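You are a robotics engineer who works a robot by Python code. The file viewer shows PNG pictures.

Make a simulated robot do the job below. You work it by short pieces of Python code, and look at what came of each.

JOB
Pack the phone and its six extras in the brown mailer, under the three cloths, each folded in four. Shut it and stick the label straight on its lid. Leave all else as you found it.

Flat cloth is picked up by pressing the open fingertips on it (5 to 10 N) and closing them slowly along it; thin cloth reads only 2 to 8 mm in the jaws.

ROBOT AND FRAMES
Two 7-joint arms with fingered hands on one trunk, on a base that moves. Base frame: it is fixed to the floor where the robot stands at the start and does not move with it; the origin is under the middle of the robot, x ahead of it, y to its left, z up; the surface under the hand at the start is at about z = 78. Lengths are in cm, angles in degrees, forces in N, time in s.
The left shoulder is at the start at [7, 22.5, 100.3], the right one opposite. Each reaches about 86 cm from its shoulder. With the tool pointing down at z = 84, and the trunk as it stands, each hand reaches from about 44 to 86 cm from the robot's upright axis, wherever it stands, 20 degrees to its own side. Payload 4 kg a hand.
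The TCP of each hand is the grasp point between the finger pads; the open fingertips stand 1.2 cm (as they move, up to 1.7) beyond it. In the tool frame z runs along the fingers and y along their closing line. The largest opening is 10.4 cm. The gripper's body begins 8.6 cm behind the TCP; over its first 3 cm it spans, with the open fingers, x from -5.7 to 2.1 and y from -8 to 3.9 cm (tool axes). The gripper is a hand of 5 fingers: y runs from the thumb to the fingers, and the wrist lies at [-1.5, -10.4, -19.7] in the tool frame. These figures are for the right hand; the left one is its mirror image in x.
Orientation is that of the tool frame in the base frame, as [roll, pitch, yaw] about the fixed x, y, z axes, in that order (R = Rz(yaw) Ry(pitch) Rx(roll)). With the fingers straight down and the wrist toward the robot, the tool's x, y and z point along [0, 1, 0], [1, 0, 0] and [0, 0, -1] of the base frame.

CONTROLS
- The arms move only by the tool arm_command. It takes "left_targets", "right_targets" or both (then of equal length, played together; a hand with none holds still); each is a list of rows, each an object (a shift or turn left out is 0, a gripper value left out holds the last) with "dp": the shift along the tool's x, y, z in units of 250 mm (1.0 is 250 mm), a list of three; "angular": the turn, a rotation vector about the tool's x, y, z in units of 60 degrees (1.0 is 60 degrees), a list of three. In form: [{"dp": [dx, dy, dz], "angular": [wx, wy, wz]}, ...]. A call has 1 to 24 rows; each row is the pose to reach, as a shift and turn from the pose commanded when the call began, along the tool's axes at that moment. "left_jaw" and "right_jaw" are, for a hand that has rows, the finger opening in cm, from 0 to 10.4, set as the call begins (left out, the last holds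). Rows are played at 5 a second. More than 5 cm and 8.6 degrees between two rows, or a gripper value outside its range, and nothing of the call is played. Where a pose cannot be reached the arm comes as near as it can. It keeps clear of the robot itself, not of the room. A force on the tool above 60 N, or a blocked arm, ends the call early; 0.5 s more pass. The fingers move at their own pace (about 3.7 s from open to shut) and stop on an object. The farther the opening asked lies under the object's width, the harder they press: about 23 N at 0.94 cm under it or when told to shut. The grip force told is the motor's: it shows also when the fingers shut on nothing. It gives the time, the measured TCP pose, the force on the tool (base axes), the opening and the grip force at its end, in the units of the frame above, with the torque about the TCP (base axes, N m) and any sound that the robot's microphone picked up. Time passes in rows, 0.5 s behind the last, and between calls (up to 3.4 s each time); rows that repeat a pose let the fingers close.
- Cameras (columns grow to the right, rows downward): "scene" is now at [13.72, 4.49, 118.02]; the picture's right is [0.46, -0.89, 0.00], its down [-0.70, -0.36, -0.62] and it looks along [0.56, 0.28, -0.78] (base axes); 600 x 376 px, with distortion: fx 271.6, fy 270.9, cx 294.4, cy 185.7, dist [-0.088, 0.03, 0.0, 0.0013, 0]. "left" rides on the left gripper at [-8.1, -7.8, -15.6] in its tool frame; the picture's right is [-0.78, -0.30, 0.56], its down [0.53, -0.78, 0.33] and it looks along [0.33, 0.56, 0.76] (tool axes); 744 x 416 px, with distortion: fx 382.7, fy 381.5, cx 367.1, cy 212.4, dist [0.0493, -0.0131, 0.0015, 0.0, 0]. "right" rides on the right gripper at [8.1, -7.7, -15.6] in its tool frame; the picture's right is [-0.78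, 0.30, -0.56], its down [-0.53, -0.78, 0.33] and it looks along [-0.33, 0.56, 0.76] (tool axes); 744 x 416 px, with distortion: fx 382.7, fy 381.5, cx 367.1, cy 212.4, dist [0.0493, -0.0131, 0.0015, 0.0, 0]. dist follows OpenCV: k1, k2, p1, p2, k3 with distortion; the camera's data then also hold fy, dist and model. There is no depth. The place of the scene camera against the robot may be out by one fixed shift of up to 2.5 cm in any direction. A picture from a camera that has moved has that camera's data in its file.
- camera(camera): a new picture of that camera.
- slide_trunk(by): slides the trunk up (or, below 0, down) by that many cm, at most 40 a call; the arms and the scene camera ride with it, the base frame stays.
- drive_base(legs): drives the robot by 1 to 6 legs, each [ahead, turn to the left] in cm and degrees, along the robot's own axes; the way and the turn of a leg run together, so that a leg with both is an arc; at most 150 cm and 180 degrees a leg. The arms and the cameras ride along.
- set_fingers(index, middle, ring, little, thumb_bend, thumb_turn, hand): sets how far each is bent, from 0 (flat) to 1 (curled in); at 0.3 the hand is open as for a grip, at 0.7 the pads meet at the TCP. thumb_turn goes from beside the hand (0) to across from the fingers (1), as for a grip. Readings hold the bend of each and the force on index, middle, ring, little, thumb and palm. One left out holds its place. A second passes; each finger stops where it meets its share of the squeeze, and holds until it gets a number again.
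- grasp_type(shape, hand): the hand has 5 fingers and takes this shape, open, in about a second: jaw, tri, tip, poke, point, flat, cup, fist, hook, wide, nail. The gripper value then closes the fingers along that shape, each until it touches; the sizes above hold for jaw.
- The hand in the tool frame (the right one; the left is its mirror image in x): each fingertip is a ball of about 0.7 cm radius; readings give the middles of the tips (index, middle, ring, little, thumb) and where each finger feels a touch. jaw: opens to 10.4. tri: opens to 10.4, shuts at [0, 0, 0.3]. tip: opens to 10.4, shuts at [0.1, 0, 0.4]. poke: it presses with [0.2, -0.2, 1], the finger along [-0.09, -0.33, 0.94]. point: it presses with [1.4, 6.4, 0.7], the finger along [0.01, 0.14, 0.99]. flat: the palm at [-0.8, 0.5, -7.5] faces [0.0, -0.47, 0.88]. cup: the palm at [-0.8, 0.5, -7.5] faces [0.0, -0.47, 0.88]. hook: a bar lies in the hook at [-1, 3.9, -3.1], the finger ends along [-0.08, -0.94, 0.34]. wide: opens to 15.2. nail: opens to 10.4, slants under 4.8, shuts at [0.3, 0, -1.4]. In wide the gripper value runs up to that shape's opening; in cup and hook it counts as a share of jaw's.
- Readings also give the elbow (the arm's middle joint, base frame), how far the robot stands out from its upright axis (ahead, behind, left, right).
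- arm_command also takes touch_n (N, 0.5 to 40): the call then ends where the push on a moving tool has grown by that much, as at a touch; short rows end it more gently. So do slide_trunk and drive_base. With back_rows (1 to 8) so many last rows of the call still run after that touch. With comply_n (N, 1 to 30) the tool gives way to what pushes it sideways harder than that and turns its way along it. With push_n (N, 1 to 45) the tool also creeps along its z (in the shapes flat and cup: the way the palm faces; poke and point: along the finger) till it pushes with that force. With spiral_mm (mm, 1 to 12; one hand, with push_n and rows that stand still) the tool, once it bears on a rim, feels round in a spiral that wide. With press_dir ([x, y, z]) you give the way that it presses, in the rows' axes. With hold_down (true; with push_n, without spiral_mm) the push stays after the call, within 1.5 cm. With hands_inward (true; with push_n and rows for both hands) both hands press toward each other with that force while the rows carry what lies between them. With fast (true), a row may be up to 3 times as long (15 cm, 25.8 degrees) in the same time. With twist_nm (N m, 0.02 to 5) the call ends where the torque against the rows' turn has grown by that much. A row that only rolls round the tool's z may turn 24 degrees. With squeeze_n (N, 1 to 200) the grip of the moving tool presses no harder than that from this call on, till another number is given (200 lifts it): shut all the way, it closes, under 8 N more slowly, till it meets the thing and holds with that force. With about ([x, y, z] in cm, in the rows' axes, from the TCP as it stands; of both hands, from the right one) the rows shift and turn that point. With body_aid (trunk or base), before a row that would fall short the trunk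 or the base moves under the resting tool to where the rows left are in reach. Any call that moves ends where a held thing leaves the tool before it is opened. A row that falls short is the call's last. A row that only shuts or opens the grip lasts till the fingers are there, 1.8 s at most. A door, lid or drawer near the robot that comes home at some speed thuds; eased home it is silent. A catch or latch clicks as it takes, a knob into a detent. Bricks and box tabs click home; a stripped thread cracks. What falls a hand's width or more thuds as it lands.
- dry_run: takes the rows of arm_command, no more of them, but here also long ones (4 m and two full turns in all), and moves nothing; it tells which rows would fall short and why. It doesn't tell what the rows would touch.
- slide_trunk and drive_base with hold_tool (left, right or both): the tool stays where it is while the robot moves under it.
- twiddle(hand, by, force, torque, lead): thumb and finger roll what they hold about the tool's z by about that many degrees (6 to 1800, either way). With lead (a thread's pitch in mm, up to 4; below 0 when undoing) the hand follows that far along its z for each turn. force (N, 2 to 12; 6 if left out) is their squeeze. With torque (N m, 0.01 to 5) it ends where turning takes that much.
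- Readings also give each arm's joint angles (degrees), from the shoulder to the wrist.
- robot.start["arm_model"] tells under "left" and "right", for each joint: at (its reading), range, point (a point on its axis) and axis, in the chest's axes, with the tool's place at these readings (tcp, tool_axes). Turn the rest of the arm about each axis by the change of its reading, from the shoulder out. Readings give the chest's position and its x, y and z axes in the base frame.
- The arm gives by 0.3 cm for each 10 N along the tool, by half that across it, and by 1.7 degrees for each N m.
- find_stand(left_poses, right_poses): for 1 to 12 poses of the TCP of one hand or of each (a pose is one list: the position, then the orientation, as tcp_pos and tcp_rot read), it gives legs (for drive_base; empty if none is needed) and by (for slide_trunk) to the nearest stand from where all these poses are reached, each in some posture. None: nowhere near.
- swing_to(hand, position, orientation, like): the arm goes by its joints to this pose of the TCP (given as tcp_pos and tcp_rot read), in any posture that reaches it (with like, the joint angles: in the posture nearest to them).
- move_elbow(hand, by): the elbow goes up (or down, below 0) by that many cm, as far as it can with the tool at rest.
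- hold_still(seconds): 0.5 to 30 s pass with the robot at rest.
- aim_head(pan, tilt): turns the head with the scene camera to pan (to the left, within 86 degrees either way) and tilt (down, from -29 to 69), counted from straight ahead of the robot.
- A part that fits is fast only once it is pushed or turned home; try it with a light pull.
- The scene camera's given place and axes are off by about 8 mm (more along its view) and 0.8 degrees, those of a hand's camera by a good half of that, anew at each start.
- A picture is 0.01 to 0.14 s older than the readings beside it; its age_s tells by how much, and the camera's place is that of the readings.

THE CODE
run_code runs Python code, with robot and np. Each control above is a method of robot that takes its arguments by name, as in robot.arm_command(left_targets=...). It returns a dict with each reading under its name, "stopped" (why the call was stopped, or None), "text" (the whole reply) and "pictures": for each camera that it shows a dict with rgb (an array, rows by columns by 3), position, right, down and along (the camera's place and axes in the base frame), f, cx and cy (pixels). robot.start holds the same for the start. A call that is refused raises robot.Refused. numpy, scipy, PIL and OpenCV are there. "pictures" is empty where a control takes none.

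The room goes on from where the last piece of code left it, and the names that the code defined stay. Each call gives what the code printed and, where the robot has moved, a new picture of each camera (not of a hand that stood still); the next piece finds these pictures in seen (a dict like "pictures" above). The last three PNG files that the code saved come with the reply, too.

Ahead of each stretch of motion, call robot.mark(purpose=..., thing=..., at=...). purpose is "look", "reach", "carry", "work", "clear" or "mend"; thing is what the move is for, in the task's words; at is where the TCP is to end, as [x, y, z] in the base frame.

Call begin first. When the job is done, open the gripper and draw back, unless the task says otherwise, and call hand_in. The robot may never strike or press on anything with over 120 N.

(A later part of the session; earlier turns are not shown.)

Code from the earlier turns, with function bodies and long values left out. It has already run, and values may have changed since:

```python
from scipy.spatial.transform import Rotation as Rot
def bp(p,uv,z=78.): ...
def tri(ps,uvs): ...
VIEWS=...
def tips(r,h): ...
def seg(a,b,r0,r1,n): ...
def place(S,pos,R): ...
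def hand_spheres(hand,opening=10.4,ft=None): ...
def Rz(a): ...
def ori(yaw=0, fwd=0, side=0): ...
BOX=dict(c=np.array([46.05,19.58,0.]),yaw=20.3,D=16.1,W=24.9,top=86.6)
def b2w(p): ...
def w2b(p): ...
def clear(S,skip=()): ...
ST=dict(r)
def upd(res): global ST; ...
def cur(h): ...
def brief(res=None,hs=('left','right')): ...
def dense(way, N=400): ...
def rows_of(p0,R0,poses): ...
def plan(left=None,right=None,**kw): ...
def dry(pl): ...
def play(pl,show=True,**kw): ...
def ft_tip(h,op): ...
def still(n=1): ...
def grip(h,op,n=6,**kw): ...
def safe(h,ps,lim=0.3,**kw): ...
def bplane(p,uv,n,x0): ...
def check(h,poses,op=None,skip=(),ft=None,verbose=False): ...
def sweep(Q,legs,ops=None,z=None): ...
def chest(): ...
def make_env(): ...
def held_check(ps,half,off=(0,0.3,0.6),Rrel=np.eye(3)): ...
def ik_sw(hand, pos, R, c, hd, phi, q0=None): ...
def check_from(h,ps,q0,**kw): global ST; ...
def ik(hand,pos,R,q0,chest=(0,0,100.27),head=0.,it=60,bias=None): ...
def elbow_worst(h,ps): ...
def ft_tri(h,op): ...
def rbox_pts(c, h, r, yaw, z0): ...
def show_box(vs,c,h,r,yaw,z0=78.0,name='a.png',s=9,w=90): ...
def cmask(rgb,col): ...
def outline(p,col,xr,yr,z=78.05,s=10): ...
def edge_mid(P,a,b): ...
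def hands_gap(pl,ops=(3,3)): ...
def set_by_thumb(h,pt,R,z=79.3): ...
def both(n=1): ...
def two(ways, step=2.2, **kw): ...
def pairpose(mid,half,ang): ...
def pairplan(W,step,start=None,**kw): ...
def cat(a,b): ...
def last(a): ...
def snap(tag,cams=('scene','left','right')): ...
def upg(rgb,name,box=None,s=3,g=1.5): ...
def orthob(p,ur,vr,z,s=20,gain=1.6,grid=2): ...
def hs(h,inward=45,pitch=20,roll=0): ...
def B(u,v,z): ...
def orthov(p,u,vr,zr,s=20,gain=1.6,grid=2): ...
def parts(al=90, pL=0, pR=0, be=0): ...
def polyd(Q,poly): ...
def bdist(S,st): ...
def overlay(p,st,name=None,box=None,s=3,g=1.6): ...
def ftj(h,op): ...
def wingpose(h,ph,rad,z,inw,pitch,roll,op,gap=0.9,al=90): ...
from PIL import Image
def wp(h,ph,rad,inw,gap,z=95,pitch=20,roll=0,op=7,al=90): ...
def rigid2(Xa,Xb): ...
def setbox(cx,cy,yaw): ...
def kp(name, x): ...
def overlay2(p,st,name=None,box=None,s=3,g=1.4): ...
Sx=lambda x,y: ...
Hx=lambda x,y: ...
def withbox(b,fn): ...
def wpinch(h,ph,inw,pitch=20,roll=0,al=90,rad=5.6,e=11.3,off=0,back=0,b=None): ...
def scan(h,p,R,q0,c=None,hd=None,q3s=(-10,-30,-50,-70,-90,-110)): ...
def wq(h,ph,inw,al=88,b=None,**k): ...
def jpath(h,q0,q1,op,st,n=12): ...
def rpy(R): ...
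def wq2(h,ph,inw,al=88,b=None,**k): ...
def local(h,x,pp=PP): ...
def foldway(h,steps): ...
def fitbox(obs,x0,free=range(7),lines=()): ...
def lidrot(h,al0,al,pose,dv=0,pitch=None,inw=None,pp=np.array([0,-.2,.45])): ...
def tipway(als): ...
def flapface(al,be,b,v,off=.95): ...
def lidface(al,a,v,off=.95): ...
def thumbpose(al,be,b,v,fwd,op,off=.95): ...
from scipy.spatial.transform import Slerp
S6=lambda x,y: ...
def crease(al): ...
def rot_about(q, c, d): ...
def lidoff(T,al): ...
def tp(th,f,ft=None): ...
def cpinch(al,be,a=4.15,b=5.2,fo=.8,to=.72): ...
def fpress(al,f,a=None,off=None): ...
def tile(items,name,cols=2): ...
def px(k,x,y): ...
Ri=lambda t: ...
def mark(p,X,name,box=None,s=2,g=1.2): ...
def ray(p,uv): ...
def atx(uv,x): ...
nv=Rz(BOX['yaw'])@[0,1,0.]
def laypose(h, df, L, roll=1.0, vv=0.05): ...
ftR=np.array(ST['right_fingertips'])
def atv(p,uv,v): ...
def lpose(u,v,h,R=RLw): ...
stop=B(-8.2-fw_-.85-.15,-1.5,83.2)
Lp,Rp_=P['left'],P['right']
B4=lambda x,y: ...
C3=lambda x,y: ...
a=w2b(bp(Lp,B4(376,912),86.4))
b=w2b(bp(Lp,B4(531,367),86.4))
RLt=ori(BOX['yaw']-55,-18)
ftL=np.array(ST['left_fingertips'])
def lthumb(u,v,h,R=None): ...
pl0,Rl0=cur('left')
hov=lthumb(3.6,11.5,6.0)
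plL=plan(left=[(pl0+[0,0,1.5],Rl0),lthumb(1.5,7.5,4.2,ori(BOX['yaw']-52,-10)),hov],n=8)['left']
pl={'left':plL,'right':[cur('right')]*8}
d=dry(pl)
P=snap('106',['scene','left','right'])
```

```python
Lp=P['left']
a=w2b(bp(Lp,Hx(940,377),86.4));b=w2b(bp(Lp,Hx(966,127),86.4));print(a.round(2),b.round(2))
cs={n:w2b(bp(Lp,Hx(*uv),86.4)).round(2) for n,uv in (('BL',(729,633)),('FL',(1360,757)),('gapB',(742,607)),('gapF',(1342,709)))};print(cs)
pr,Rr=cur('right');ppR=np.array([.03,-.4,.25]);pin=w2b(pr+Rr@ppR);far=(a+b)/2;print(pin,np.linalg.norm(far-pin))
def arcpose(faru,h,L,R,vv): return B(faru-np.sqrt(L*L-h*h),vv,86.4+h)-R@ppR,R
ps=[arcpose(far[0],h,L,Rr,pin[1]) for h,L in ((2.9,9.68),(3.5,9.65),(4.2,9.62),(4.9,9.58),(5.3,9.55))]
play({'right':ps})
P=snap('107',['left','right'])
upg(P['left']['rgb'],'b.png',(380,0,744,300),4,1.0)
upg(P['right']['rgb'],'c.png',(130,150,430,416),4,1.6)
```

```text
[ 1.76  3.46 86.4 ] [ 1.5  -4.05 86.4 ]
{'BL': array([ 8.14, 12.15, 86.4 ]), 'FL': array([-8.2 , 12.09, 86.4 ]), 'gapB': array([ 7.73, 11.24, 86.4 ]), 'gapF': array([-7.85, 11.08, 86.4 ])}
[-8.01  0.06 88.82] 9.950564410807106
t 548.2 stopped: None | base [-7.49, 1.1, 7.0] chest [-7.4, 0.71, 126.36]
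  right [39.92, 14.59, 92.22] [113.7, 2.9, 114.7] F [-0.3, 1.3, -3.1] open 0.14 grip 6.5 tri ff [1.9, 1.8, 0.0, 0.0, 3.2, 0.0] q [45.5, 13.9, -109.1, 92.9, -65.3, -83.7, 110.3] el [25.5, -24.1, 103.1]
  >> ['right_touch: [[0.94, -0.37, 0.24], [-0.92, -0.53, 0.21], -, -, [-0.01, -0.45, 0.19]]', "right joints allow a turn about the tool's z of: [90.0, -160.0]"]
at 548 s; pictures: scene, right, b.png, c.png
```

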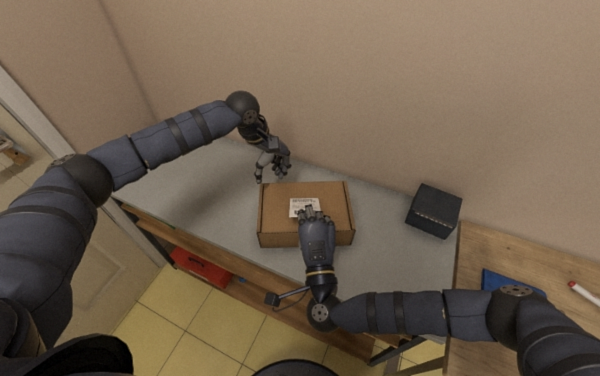

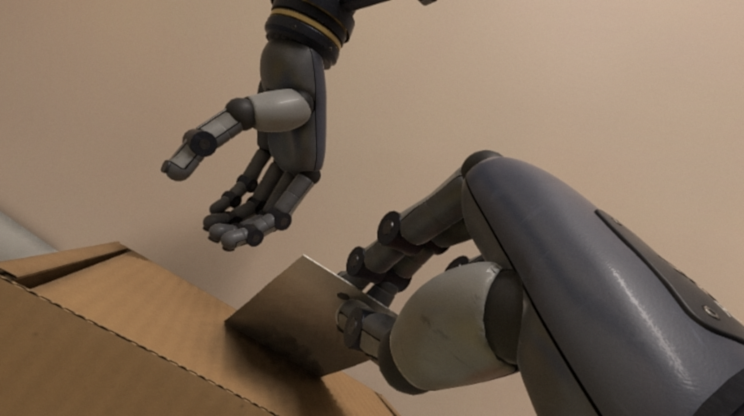

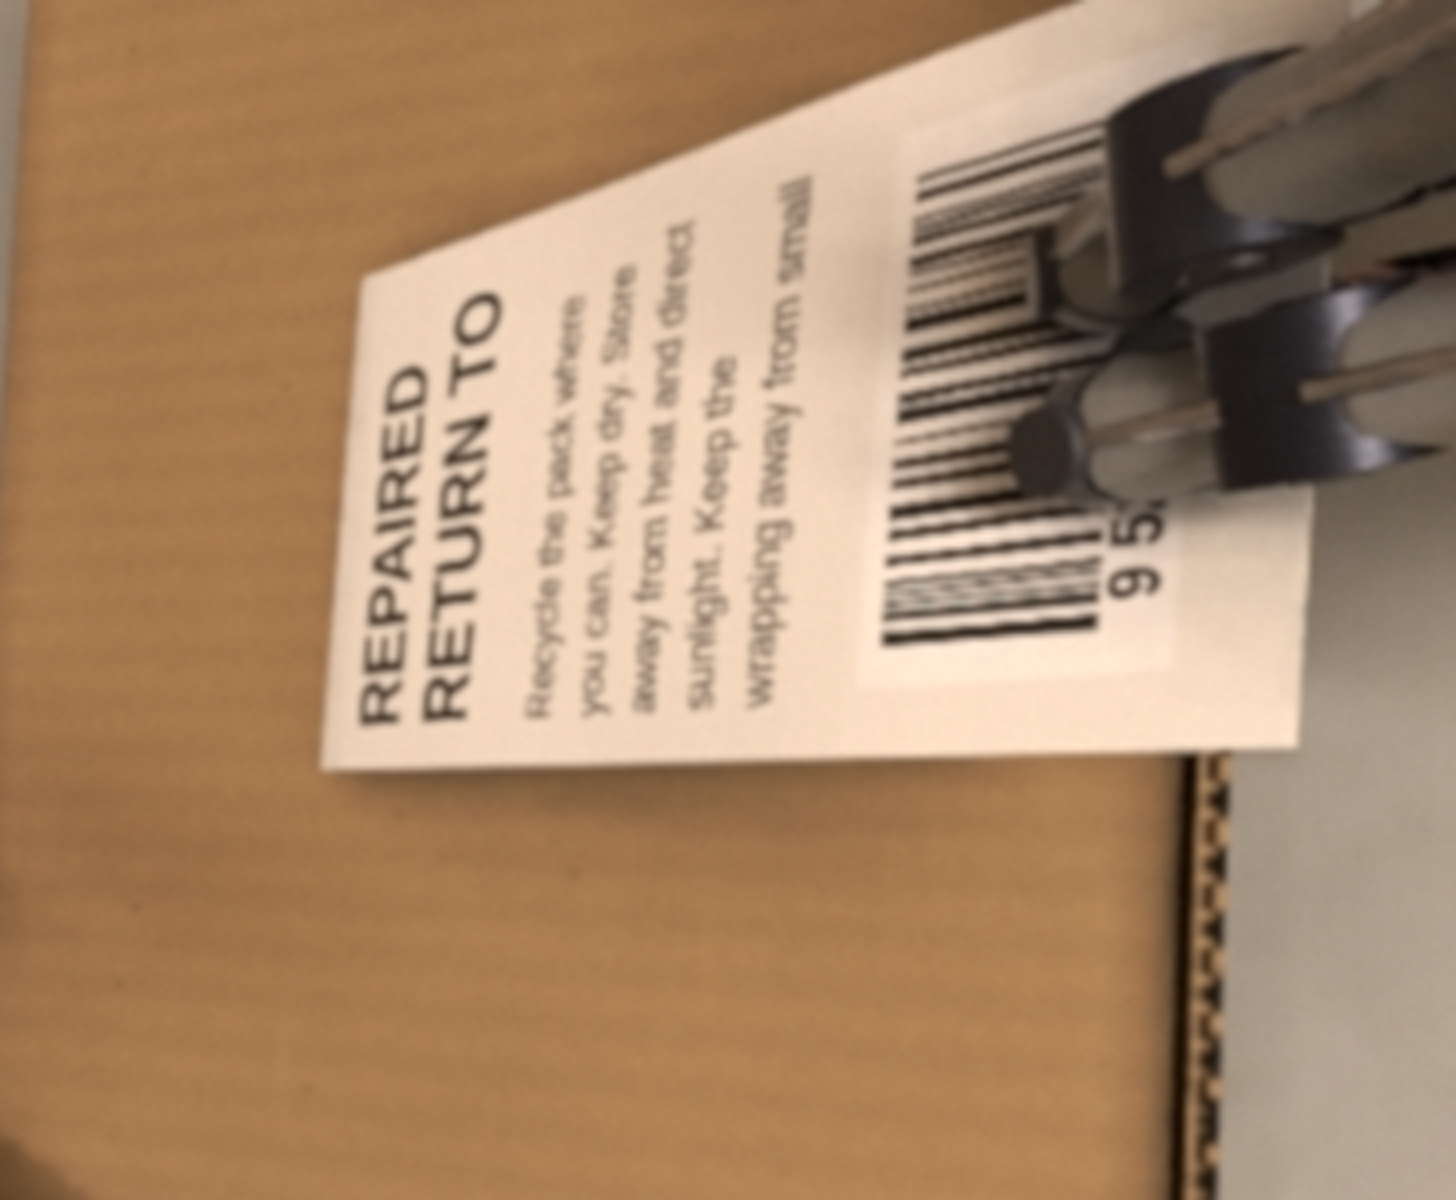

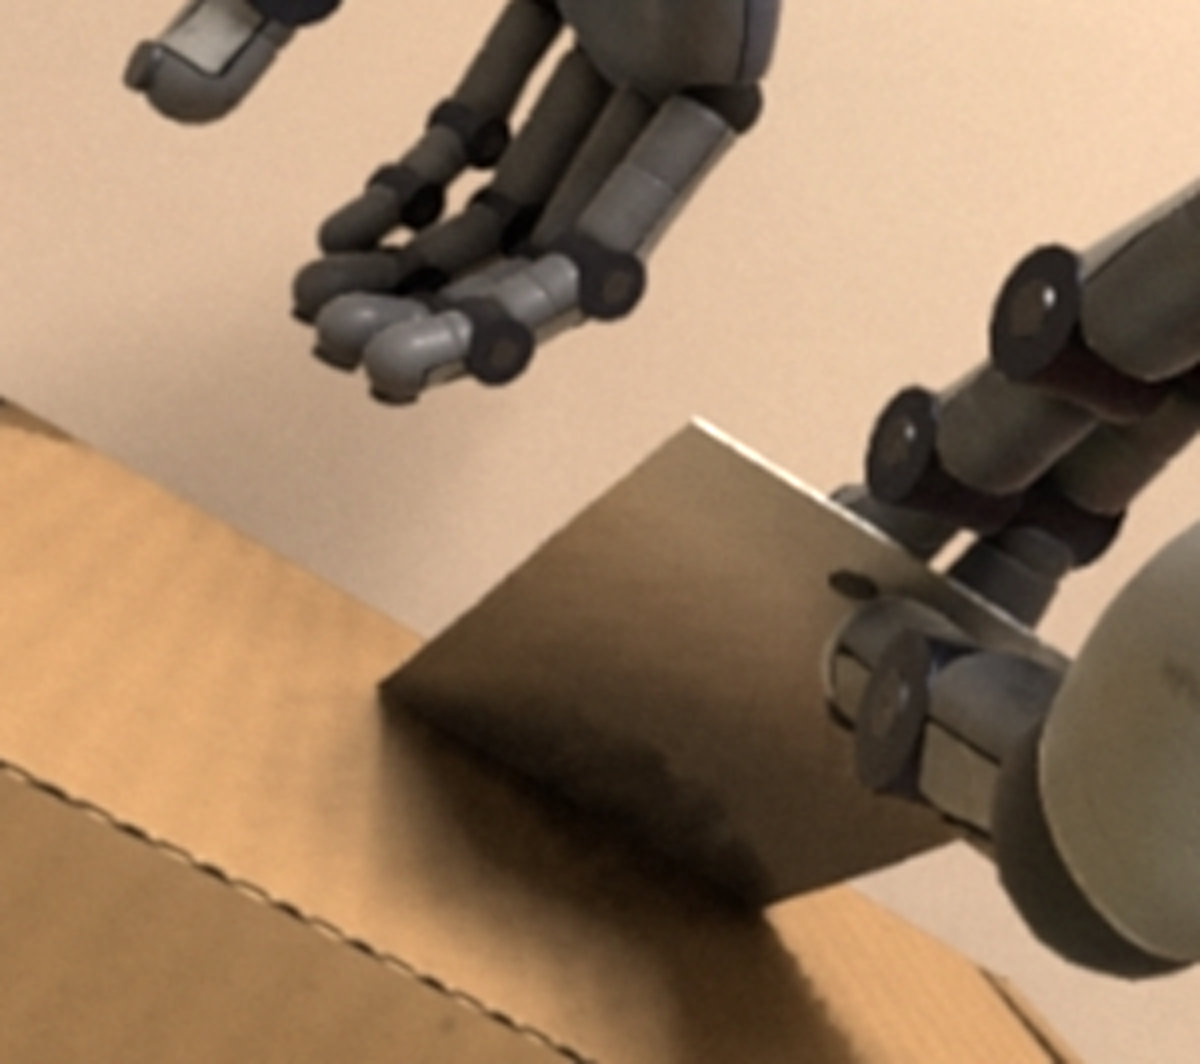

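```python
Lp,Rp_=P['left'],P['right'];B4=lambda x,y:np.array([380+x/4,y/4])-.375;C4=lambda x,y:np.array([130+x/4,150+y/4])-.375
LX={}
for n,a,b in (('NL',(1298,748),(693,417)),('FL',(321,770),(378,686)),('FR',(362,276),(765,908))):
    X,e=tri([Lp,Rp_],[B4(*a),C4(*b)]);LX[n]=w2b(X);print(n,LX[n].round(2),np.round(e,2))
for a,b in (('NL','FL'),('FR','FL')):
    d=LX[b]-LX[a];print(a,b,np.linalg.norm(d).round(2),'yaw',np.degrees(np.arctan2(d[1],d[0])).round(1),'slope',np.degrees(np.arcsin(d[2]/np.linalg.norm(d))).round(1))
pr,Rr=cur('right');pin=w2b(pr+Rr@ppR);far=(LX['FL']+LX['FR'])/2;print(pin,far,np.linalg.norm(far-pin))
```

```text
NL [-7.37  3.88 92.15] [0.01 0.01]
FL [ 2.33  3.68 86.38] [0.03 0.03]
FR [ 2.21 -3.9  86.38] [0.07 0.07]
NL FL 11.28 yaw -1.2 slope -30.7
FR FL 7.57 yaw 89.1 slope -0.0
[-6.36  0.1  91.75] [ 2.27 -0.11 86.38] 10.164394754586871
at 548 s; pictures: none, as the robot has not moved
```

```python
Image.fromarray(VIEWS['L105'][1]['rgb']).save('a.png')
```

```text
at 548 s; pictures: a.png
```

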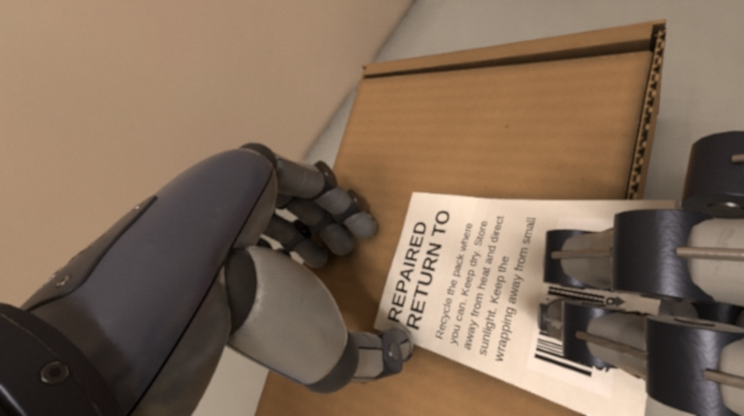

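```python
Ra=Rz(1.0)@Rot.from_rotvec(-np.radians(5)*nv).as_matrix()@Rr
def pinpose(u,h,R,vv=.05): return B(u,vv,86.4+h)-R@ppR,R
tgt=pinpose(5.9-7.7,7.5,Ra)
pl=plan(right=[pinpose(-5.6,7.0,Slerp([0,1],Rot.from_matrix([Rr,Ra]))(.5).as_matrix()),pinpose(-4,7.9,Ra),tgt],step=1.0,ang=3)
pl2=dict(pl,left=[cur('left')]*len(pl['right']));assert hands_gap(pl2,(5,.3))>2
play(pl,show=False)
r=upd(robot.grasp_type(shape='flat',hand='left'));brief(r)
print(ST['left_fingertips'],w2b(tips(ST,'left')).round(1))
P=snap('108',['scene','left','right'])
upg(P['left']['rgb'],'b.png',(340,0,700,300),4,1.0)
upg(P['right']['rgb'],'c.png',(130,150,430,416),4,1.6)
```

```text
hands gap (7.89, 7, 18, 23)
t 551.1 stopped: None | base [-7.48, 1.1, 7.0] chest [-7.39, 0.71, 126.29]
  left [47.7, 27.24, 92.0] [-161.5, -0.1, 56.8] F [0.5, -0.9, -1.1] open 9.6 grip 0.1 flat ff [0.0, 0.1, 0.0, 0.0, 0.1, 0.0] q [62.8, 39.0, -69.2, 83.1, 68.9, -71.7, 0.2] el [18.5, 45.9, 114.6]
  right [44.19, 16.17, 94.32] [108.8, 3.3, 115.3] F [-0.5, -0.5, -3.0] open 0.14 grip 6.2 tri ff [1.9, 1.8, 0.0, 0.1, 3.2, 0.1] q [49.3, 11.7, -107.9, 86.3, -66.6, -80.7, 115.2] el [27.0, -22.7, 104.5]
  >> ['right_touch: [[0.87, -0.4, 0.31], [-0.88, -0.47, 0.23], -, -, [-0.01, -0.46, 0.24]]']
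[[-1.05, 9.34, -2.04], [1.08, 10.0, -1.25], [3.3, 9.41, -1.95], [5.45, 7.3, -3.22], [-4.57, 5.29, -4.56]] [[10.1  0.6 91. ]
 [12.   1.5 90. ]
 [13.7  3.1 90.9]
 [14.5  5.6 92.7]
 [ 5.4  1.1 94.6]]
at 551 s; pictures: scene, right, left, b.png, c.png
```

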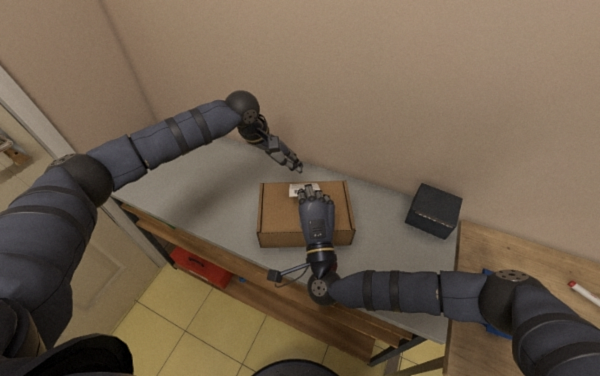

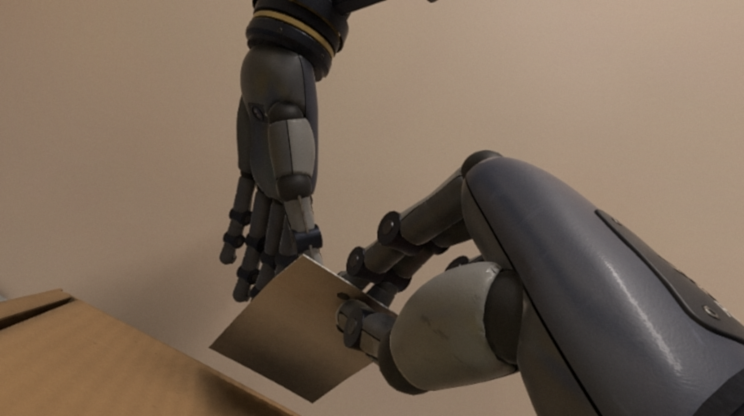

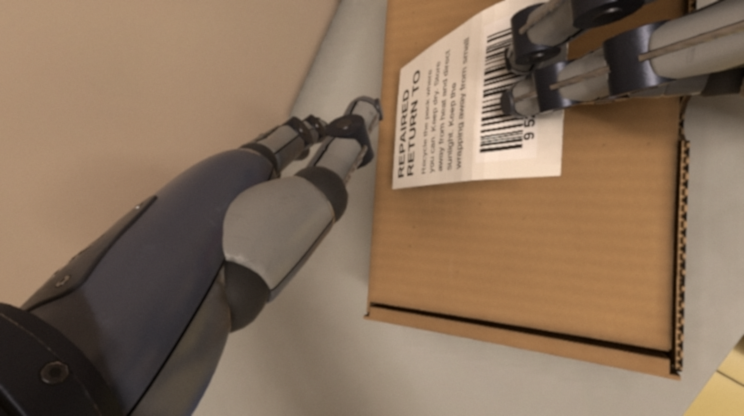

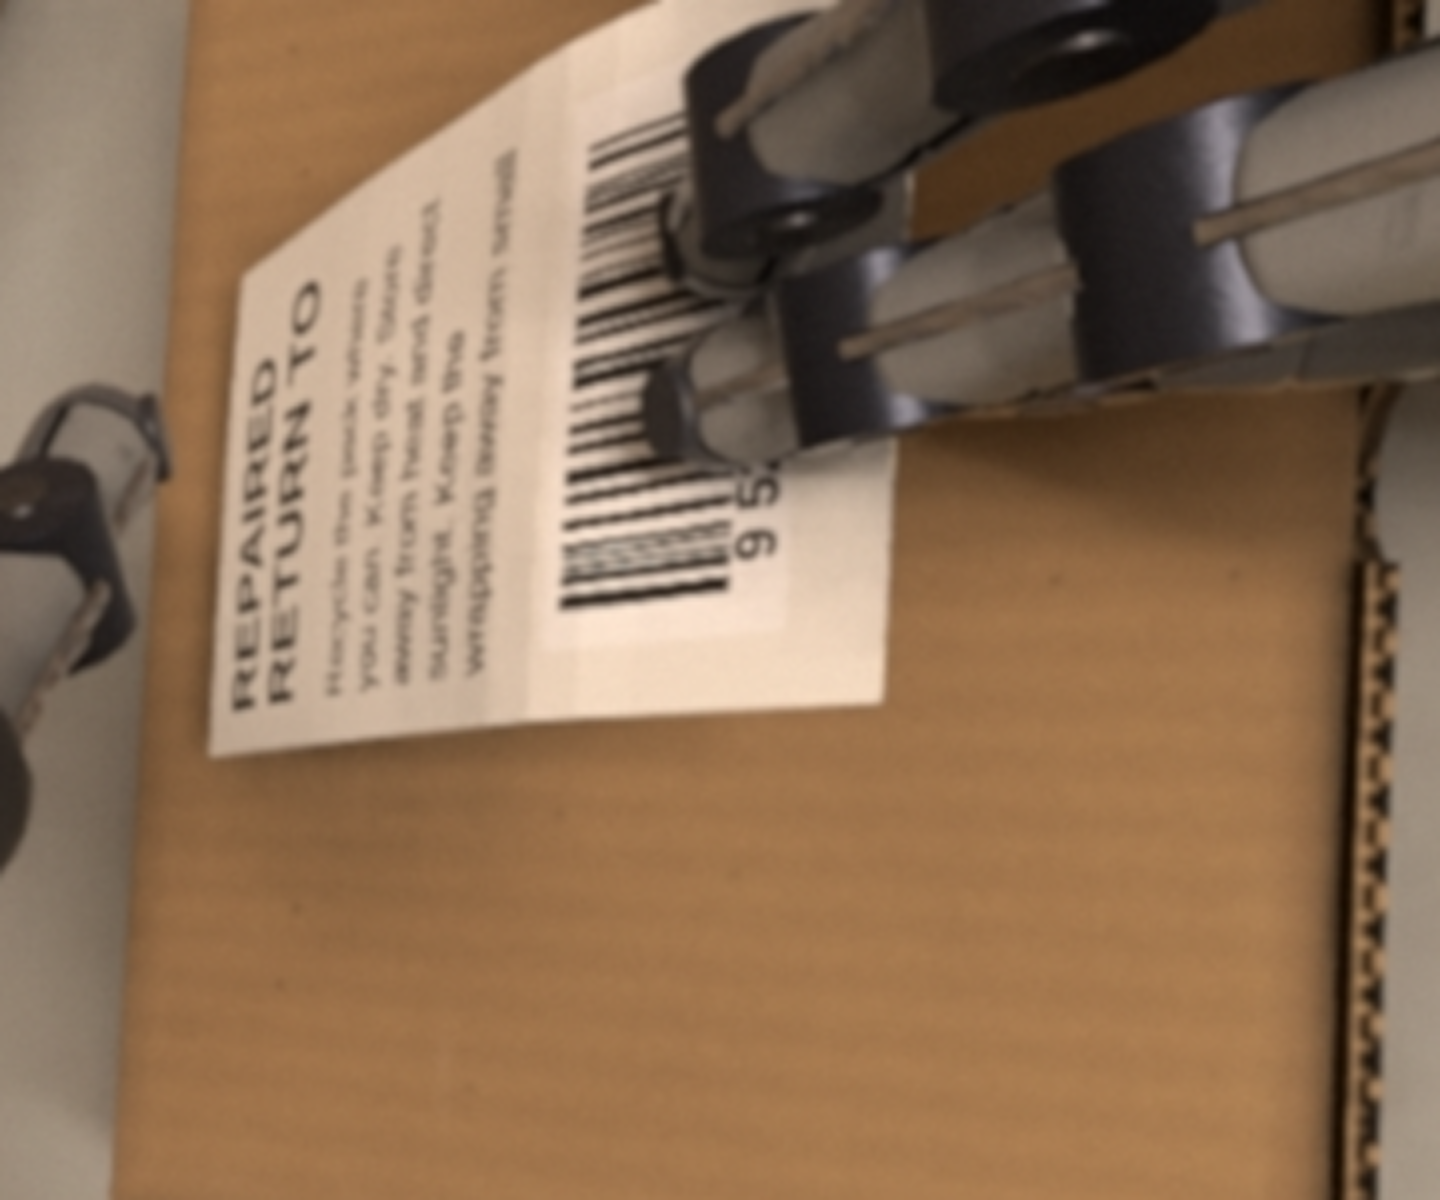

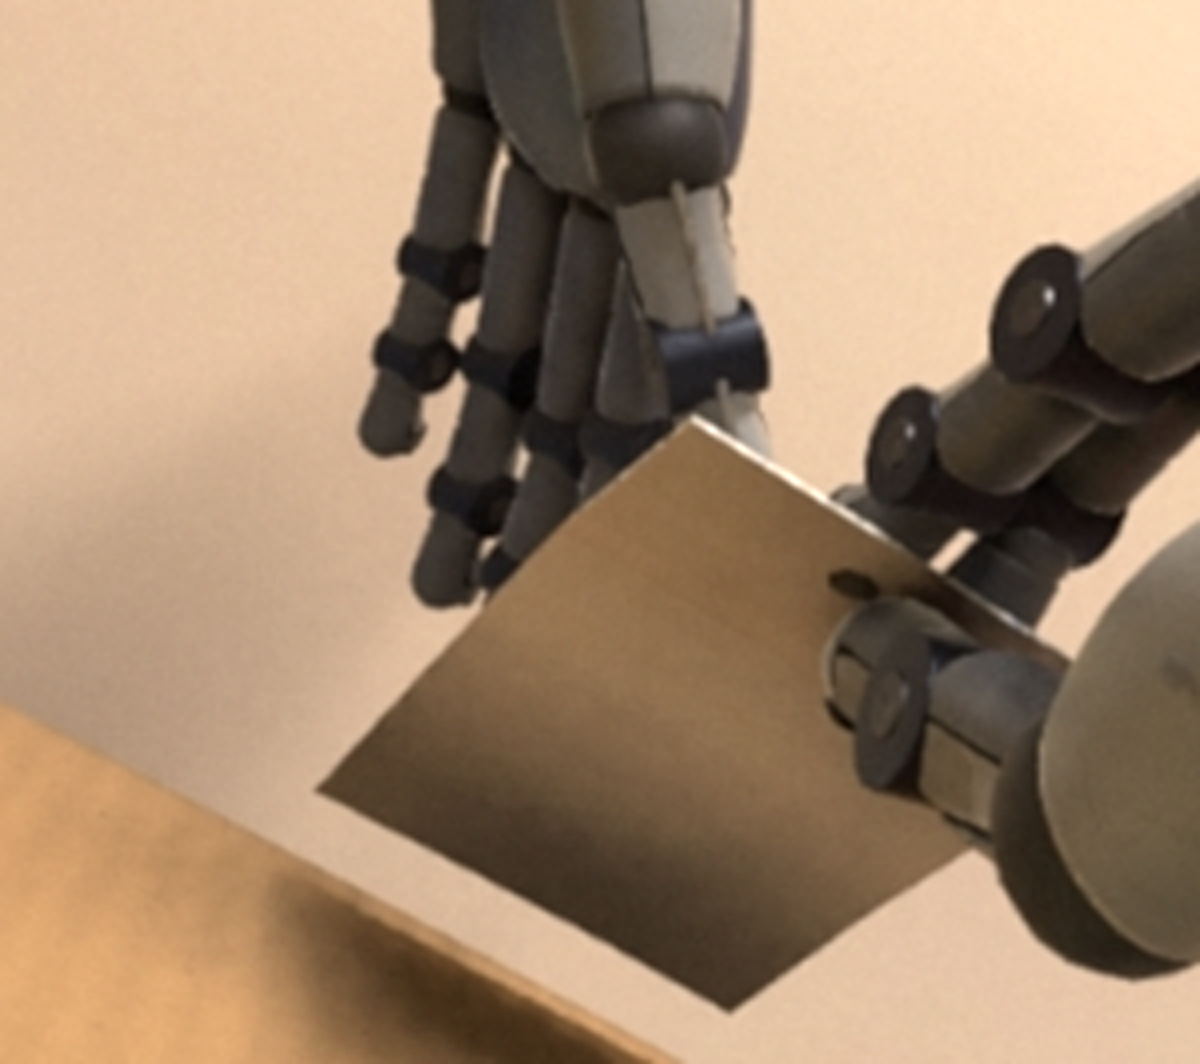

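```python
Lp,Rp_=P['left'],P['right'];B4=lambda x,y:np.array([340+x/4,y/4])-.375
LX={}
for n,a,b in (('NL',(883,704),(693,417)),('FL',(208,757),(316,790)),('FR',(242,277),(731,1012))):
    X,e=tri([Lp,Rp_],[B4(*a),C4(*b)]);LX[n]=w2b(X);print(n,LX[n].round(2),np.round(e,2))
for a,b in (('NL','FL'),('FR','FL')):
    d=LX[b]-LX[a];print(a,b,np.linalg.norm(d).round(2),'yaw',np.degrees(np.arctan2(d[1],d[0])).round(1),'slope',np.degrees(np.arcsin(d[2]/np.linalg.norm(d))).round(1))
pr,Rr=cur('right');pin=w2b(pr+Rr@ppR);far=(LX['FL']+LX['FR'])/2;print(pin,far,np.linalg.norm(far-pin))
ftF=np.array(ST['left_fingertips'])
def flat_spheres():
    S=hand_spheres('left',10.4);out=list(S[:16])+list(S[56:])
    for i,x in enumerate((-1.2,.9,2.9,4.8)): out+=seg([x,2.5,-7.8],ftF[i],1.05,.75,6)
    out+=seg([-.8,-2,-9.3],[-3.8,.5,-7.5],1.7,1.2,3)+seg([-3.8,.5,-7.5],ftF[4],1.2,.75,4)
    return np.array(out)
SF=flat_spheres()
def fl(u,v,h,yaw=-90,f=16):
    R=ori(BOX['yaw']+yaw,f);return B(u,v,86.4+.72+h)-R@ftF[1],R
c,hd=chest()
for yaw in (-80,-90):
    p,R=fl(4.6,-.3,0,yaw);q,e,el=ik('left',p,R,ST['left_joint angles'],c,hd);A_=place(SF,p,R)
    B_=place(hand_spheres('right',.3,ftR),*pinpose(-4,2.3,Rr));D=np.linalg.norm(A_[:,None,:3]-B_[None,:,:3],axis=2)-A_[:,None,3]-B_[None,:,3]
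    print(yaw,w2b(p+ftF@R.T).round(1).tolist(),q.round(),e,el.round(),D.min().round(1),clear(A_))
```

```text
NL [-2.98  3.78 94.16] [0. 0.]
FL [ 6.23  3.7  87.72] [0.03 0.03]
FR [ 6.19 -3.82 87.8 ] [0.07 0.07]
NL FL 11.24 yaw -0.5 slope -35.0
FR FL 7.52 yaw 89.6 slope -0.6
[-1.77 -0.   93.86] [ 6.21 -0.06 87.76] 10.045020121699675
-80 [[2.4, 0.2, 87.7], [4.6, -0.3, 87.1], [6.7, 0.8, 87.6], [8.4, 3.5, 88.3], [-1.9, 4.1, 89.0]] [ 37.  47. -57.  81. 107. -41. -66.] 0.0 [  9.  48. 108.] 2.2 (-0.03, 'lid', 33)
-90 [[2.5, 0.6, 87.7], [4.6, -0.3, 87.1], [6.8, 0.5, 87.6], [9.0, 2.8, 88.3], [-1.1, 5.1, 89.0]] [ 41.  41. -54.  69. 112. -55. -80.] 0.0 [ 12.  46. 107.] 3.5 (-0.03, 'lid', 33)
at 551 s; pictures: none, as the robot has not moved
```

```python
FARU=6.0
Rq=Rz(.4)@Rr
def lay2(h,df,L): return B(FARU-np.sqrt(L*L-h*h),.1,86.4+h)-Rot.from_rotvec(np.radians(df)*nv).as_matrix()@Rq@ppR,Rot.from_rotvec(np.radians(df)*nv).as_matrix()@Rq
P1=lay2(6.1,0,10.05)
psR=[(P1[0]+[0,0,.8],Rq),(P1[0]+[0,0,.25],Rq)]+[lay2(h,df,L) for h,df,L in ((5.7,0,10.07),(5.1,.5,10.1),(4.5,1.5,10.1),(3.9,2.5,10.1),(3.3,3.5,10.08),(2.8,4.5,10.05),(2.45,5,10.02),(2.25,5.5,10.0))]
psR+=[psR[-1]]*2
wayL=[fl(9.5,4,4.2,-70,0),fl(5.6,1.8,3.0,-84,15),fl(4.7,-.2,.9,-87,20)]
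psL=plan(left=wayL,n=12)['left']
ftR=np.array(ST['right_fingertips'])
for (p,R),(p2,R2) in zip(psL,psR):
    A_=place(SF,p,R);B_=place(hand_spheres('right',.3,ftR),p2,R2);D=np.linalg.norm(A_[:,None,:3]-B_[None,:,:3],axis=2)-A_[:,None,3]-B_[None,:,3]
    pn=w2b(p2+R2@ppR);Lb=np.array([[FARU+(pn[0]-FARU)*t,v,86.4+(pn[2]-86.4)*t] for t in np.linspace(0,1.12,12) for v in (-3.8,0,3.8)]);D2=np.linalg.norm(w2b(A_[:,:3])[:,None]-Lb[None],axis=2)-A_[:,None,3]
    print(D.min().round(1),D2.min().round(1),clear(A_),clear(B_))
pl={'left':psL,'right':psR};d=dry(pl)
```

```text
5.6 5.4 (4.28, 'lid', 27) (4.75, 'lid', 51)
5.6 5.1 (4.54, 'lid', 27) (4.2, 'lid', 51)
6.0 5.3 (4.52, 'lid', 33) (3.55, 'lid', 51)
6.6 5.3 (4.43, 'lid', 33) (3.0, 'front', 51)
7.0 5.1 (4.33, 'lid', 33) (2.5, 'front', 51)
7.1 4.9 (4.24, 'lid', 33) (2.02, 'front', 51)
7.0 4.5 (4.13, 'back', 33) (1.57, 'front', 51)
6.6 4.1 (3.9, 'lid', 33) (1.23, 'front', 51)
5.9 3.6 (3.46, 'lid', 33) (0.93, 'front', 52)
5.0 2.7 (2.63, 'lid', 33) (0.76, 'front', 52)
3.7 1.1 (1.34, 'lid', 33) (0.76, 'front', 52)
3.2 0.6 (0.87, 'lid', 33) (0.76, 'front', 52)
dry: every row is in reach
left fingertips at the last pose, as now bent (base frame): [[47.9, 18.4, 88.5], [50.3, 18.5, 88.1], [52.0, 20.0, 88.6], [52.9, 23.2, 89.0], [42.8, 21.1, 89.5]]
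right fingertips at the last pose, as now bent (base frame): [[42.4, 16.5, 89.1], [43.0, 14.9, 89.1], [37.8, 10.7, 91.6], [38.0, 9.4, 91.6], [42.1, 15.5, 88.0]]
at 551 s; pictures: scene
```

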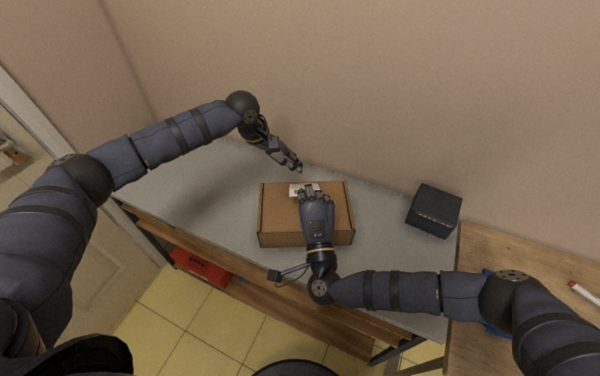

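```python
assert 'every row is in reach' in d['text']
robot.mark(purpose='carry',thing="the label, onto the mailer's lid",at=psR[-1][0].round(1).tolist())
play(pl)
P=snap('109',['scene','left','right'])
upg(P['left']['rgb'],'b.png',None,2,1.1)
upg(P['right']['rgb'],'c.png',(130,150,430,416),4,1.6)
Image.fromarray(orthob(P['left'],(-9,9),(-13,13),86.4,s=40,gain=1.0)).save('a.png')
```

```text
t 554.0 stopped: None | base [-7.49, 1.1, 7.0] chest [-7.4, 0.71, 126.31]
  left [45.52, 26.17, 83.43] [160.1, 0.5, 24.2] F [0.2, -0.3, 2.7] open 0.0 grip 0.0 flat ff [0.0, 0.0, 0.0, 0.1, 0.0, 0.0] q [37.2, 42.1, -51.2, 70.4, 114.3, -52.4, -80.8] el [10.6, 46.7, 106.7]
  right [42.36, 15.63, 89.12] [113.9, 2.8, 115.9] F [-0.3, -0.4, -2.7] open 0.14 grip 5.3 tri ff [2.0, 1.9, 0.0, 0.1, 3.2, 0.0] q [45.4, 11.1, -109.6, 82.9, -65.8, -80.0, 117.7] el [25.5, -22.5, 102.9]
  >> ['right_touch: [[0.91, -0.42, 0.32], [-0.92, -0.52, 0.18], -, -, [0.07, -0.48, 0.3]]', "left joints allow a turn about the tool's z of: [110.0, -30.0]", "right joints allow a turn about the tool's z of: [90.0, -170.0]"]
at 554 s; pictures: scene, right, left, b.png, c.png, a.png
```

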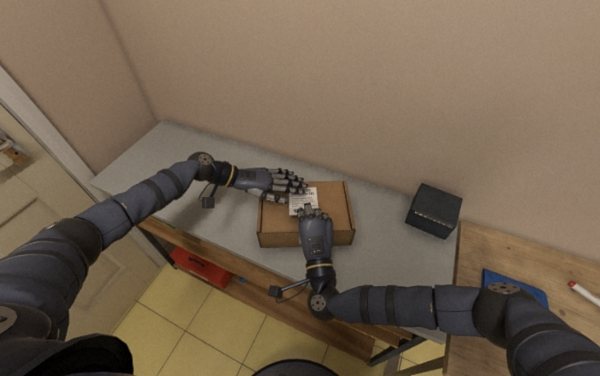

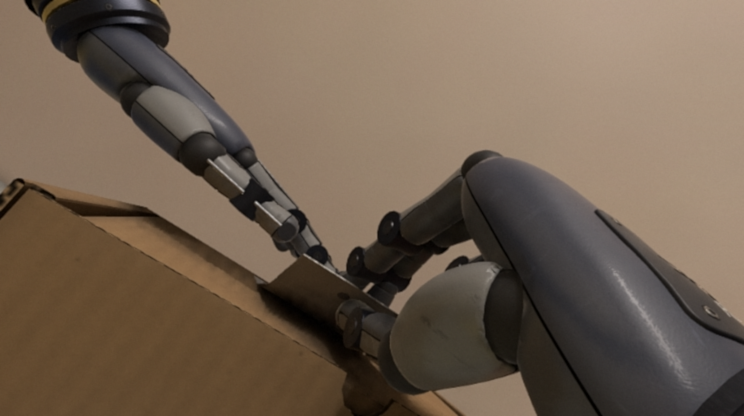

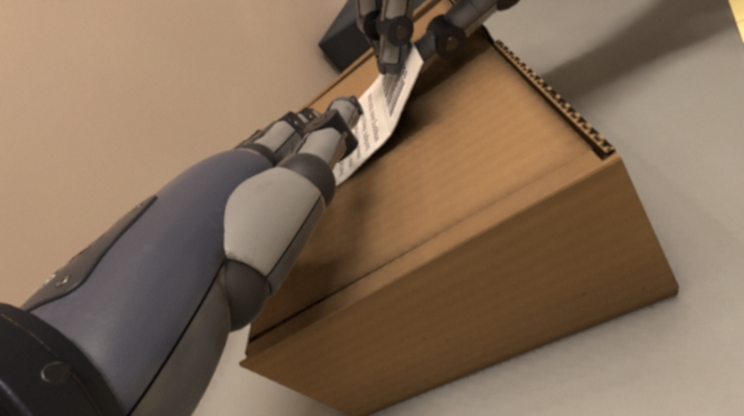

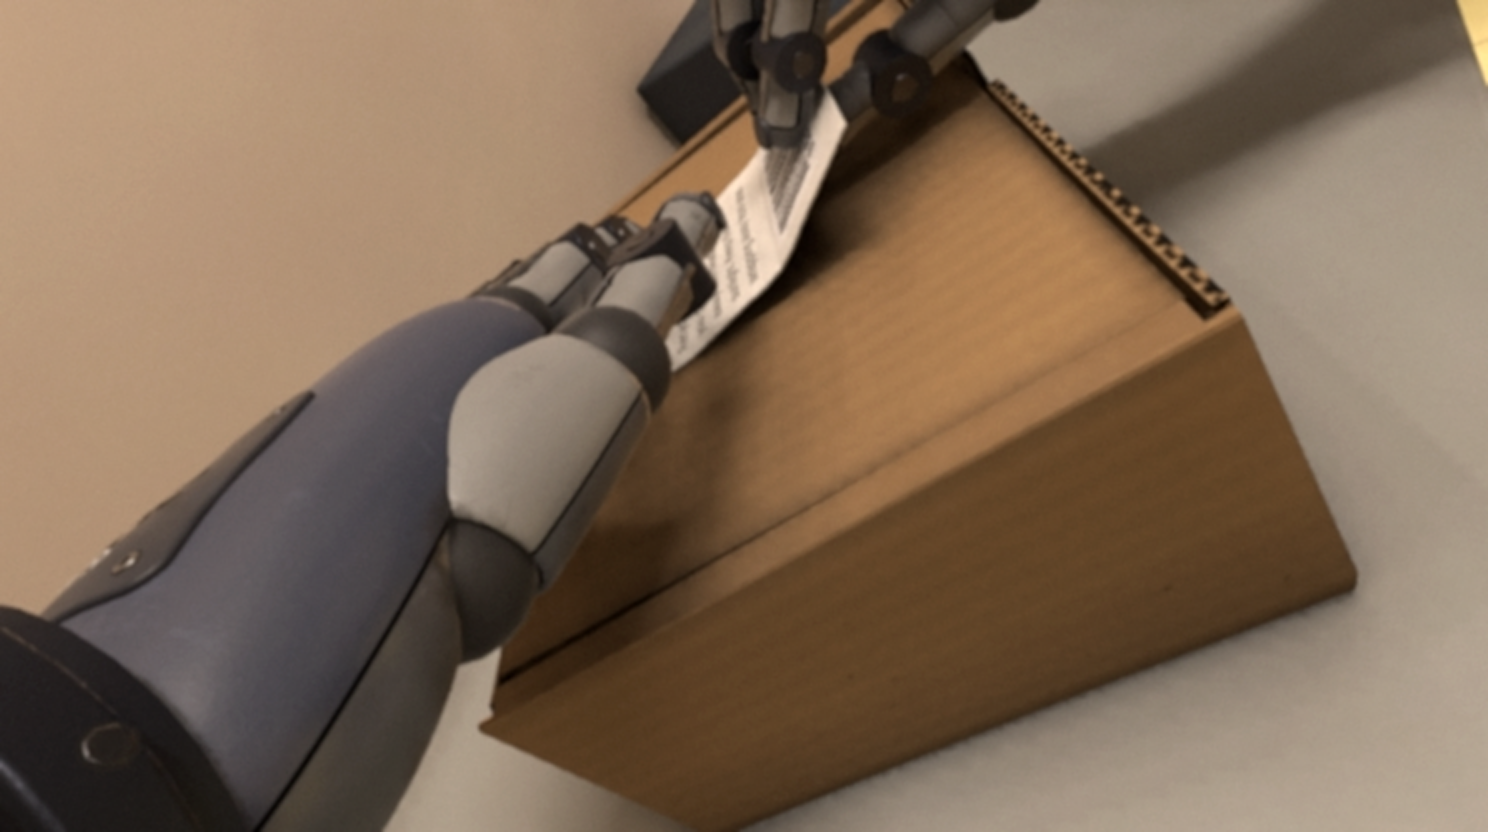

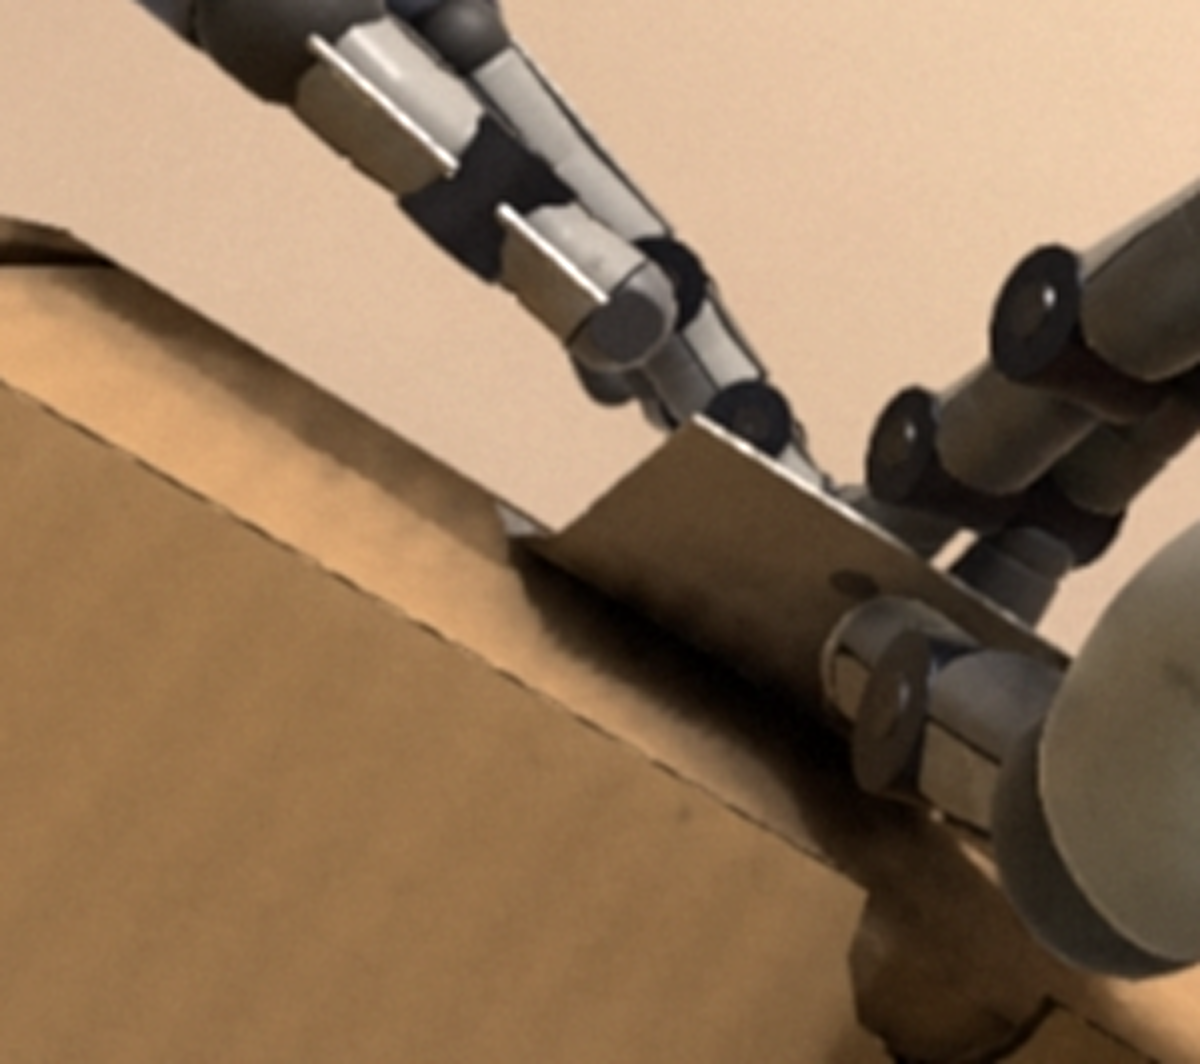

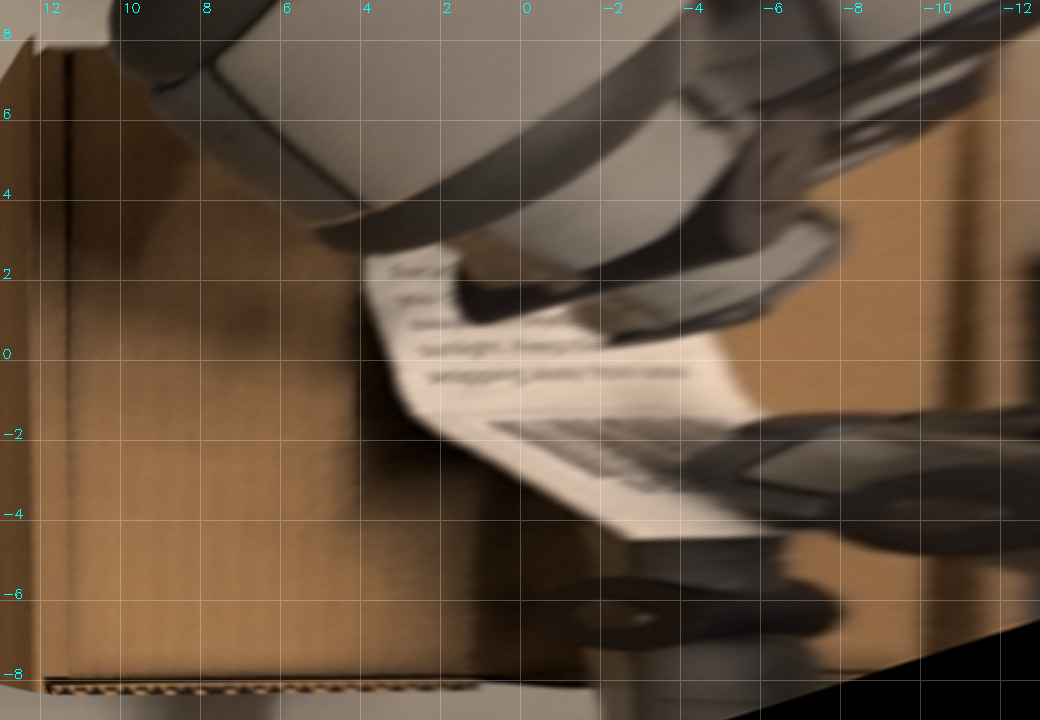

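```python
robot.mark(purpose='work',thing='press the label onto the lid',at=(cur('left')[0]-[0,0,1.1]).round(1).tolist())
p,R=cur('left')
rows=rows_of(p,R,[(p-[0,0,.3],R),(p-[0,0,.6],R)]+[(p-[0,0,.7],R)]*9)
r=upd(robot.arm_command(left_targets=rows,push_n=12,press_dir=(R.T@[0,0,-1.]).tolist(),hold_down=True));brief(r)
print(w2b(tips(ST,'left')).round(2))
P=snap('110',['scene','left','right'])
upg(P['left']['rgb'],'b.png',(280,0,560,230),5,1.2)
upg(P['right']['rgb'],'c.png',(130,150,430,416),4,1.6)
upg(P['scene']['rgb'],'a.png',(240,160,370,260),8,1.2)
```

```text
t 556.7 stopped: None | base [-7.49, 1.1, 7.0] chest [-7.5, 0.69, 126.32]
  left [45.73, 26.06, 80.96] [158.5, -0.1, 24.3] F [-0.4, 0.6, 8.9] open 0.0 grip 0.0 flat ff [1.9, 2.9, 3.1, 0.0, 0.1, 0.0] q [35.3, 38.8, -49.1, 64.7, 115.9, -53.2, -87.3] el [10.8, 45.2, 105.3]
  right [42.32, 15.61, 89.15] [113.8, 2.8, 115.9] F [0.3, -0.5, -2.8] open 0.1 grip 6.7 tri ff [1.8, 2.4, 0.0, 0.0, 3.8, 0.0] q [45.4, 11.1, -109.6, 82.8, -65.8, -80.0, 117.8] el [25.5, -22.5, 102.9]
  >> ['left_mean force: [-0.62, -0.08, 5.44]', 'left_still pressing with: 12', 'left_touch: [[-1.2, 9.5, -2.05], [1.1, 10.59, -1.66], [3.26, 9.7, -2.13], -, -]', 'right_mean force: [-0.01, -0.4, -2.76]', 'right_touch: [[0.91, -0.46, 0.3], [-0.83, -0.52, 0.25], -, -, [0.06, -0.44, 0.17]]', "left joints allow a turn about the tool's z of: [100.0, -30.0]"]
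[[ 2.36  0.51 86.88]
 [ 4.72 -0.5  86.98]
 [ 6.92  0.48 86.92]
 [ 8.96  3.25 87.08]
 [-0.72  4.86 87.44]]
at 557 s; pictures: scene, left, b.png, c.png, a.png
```

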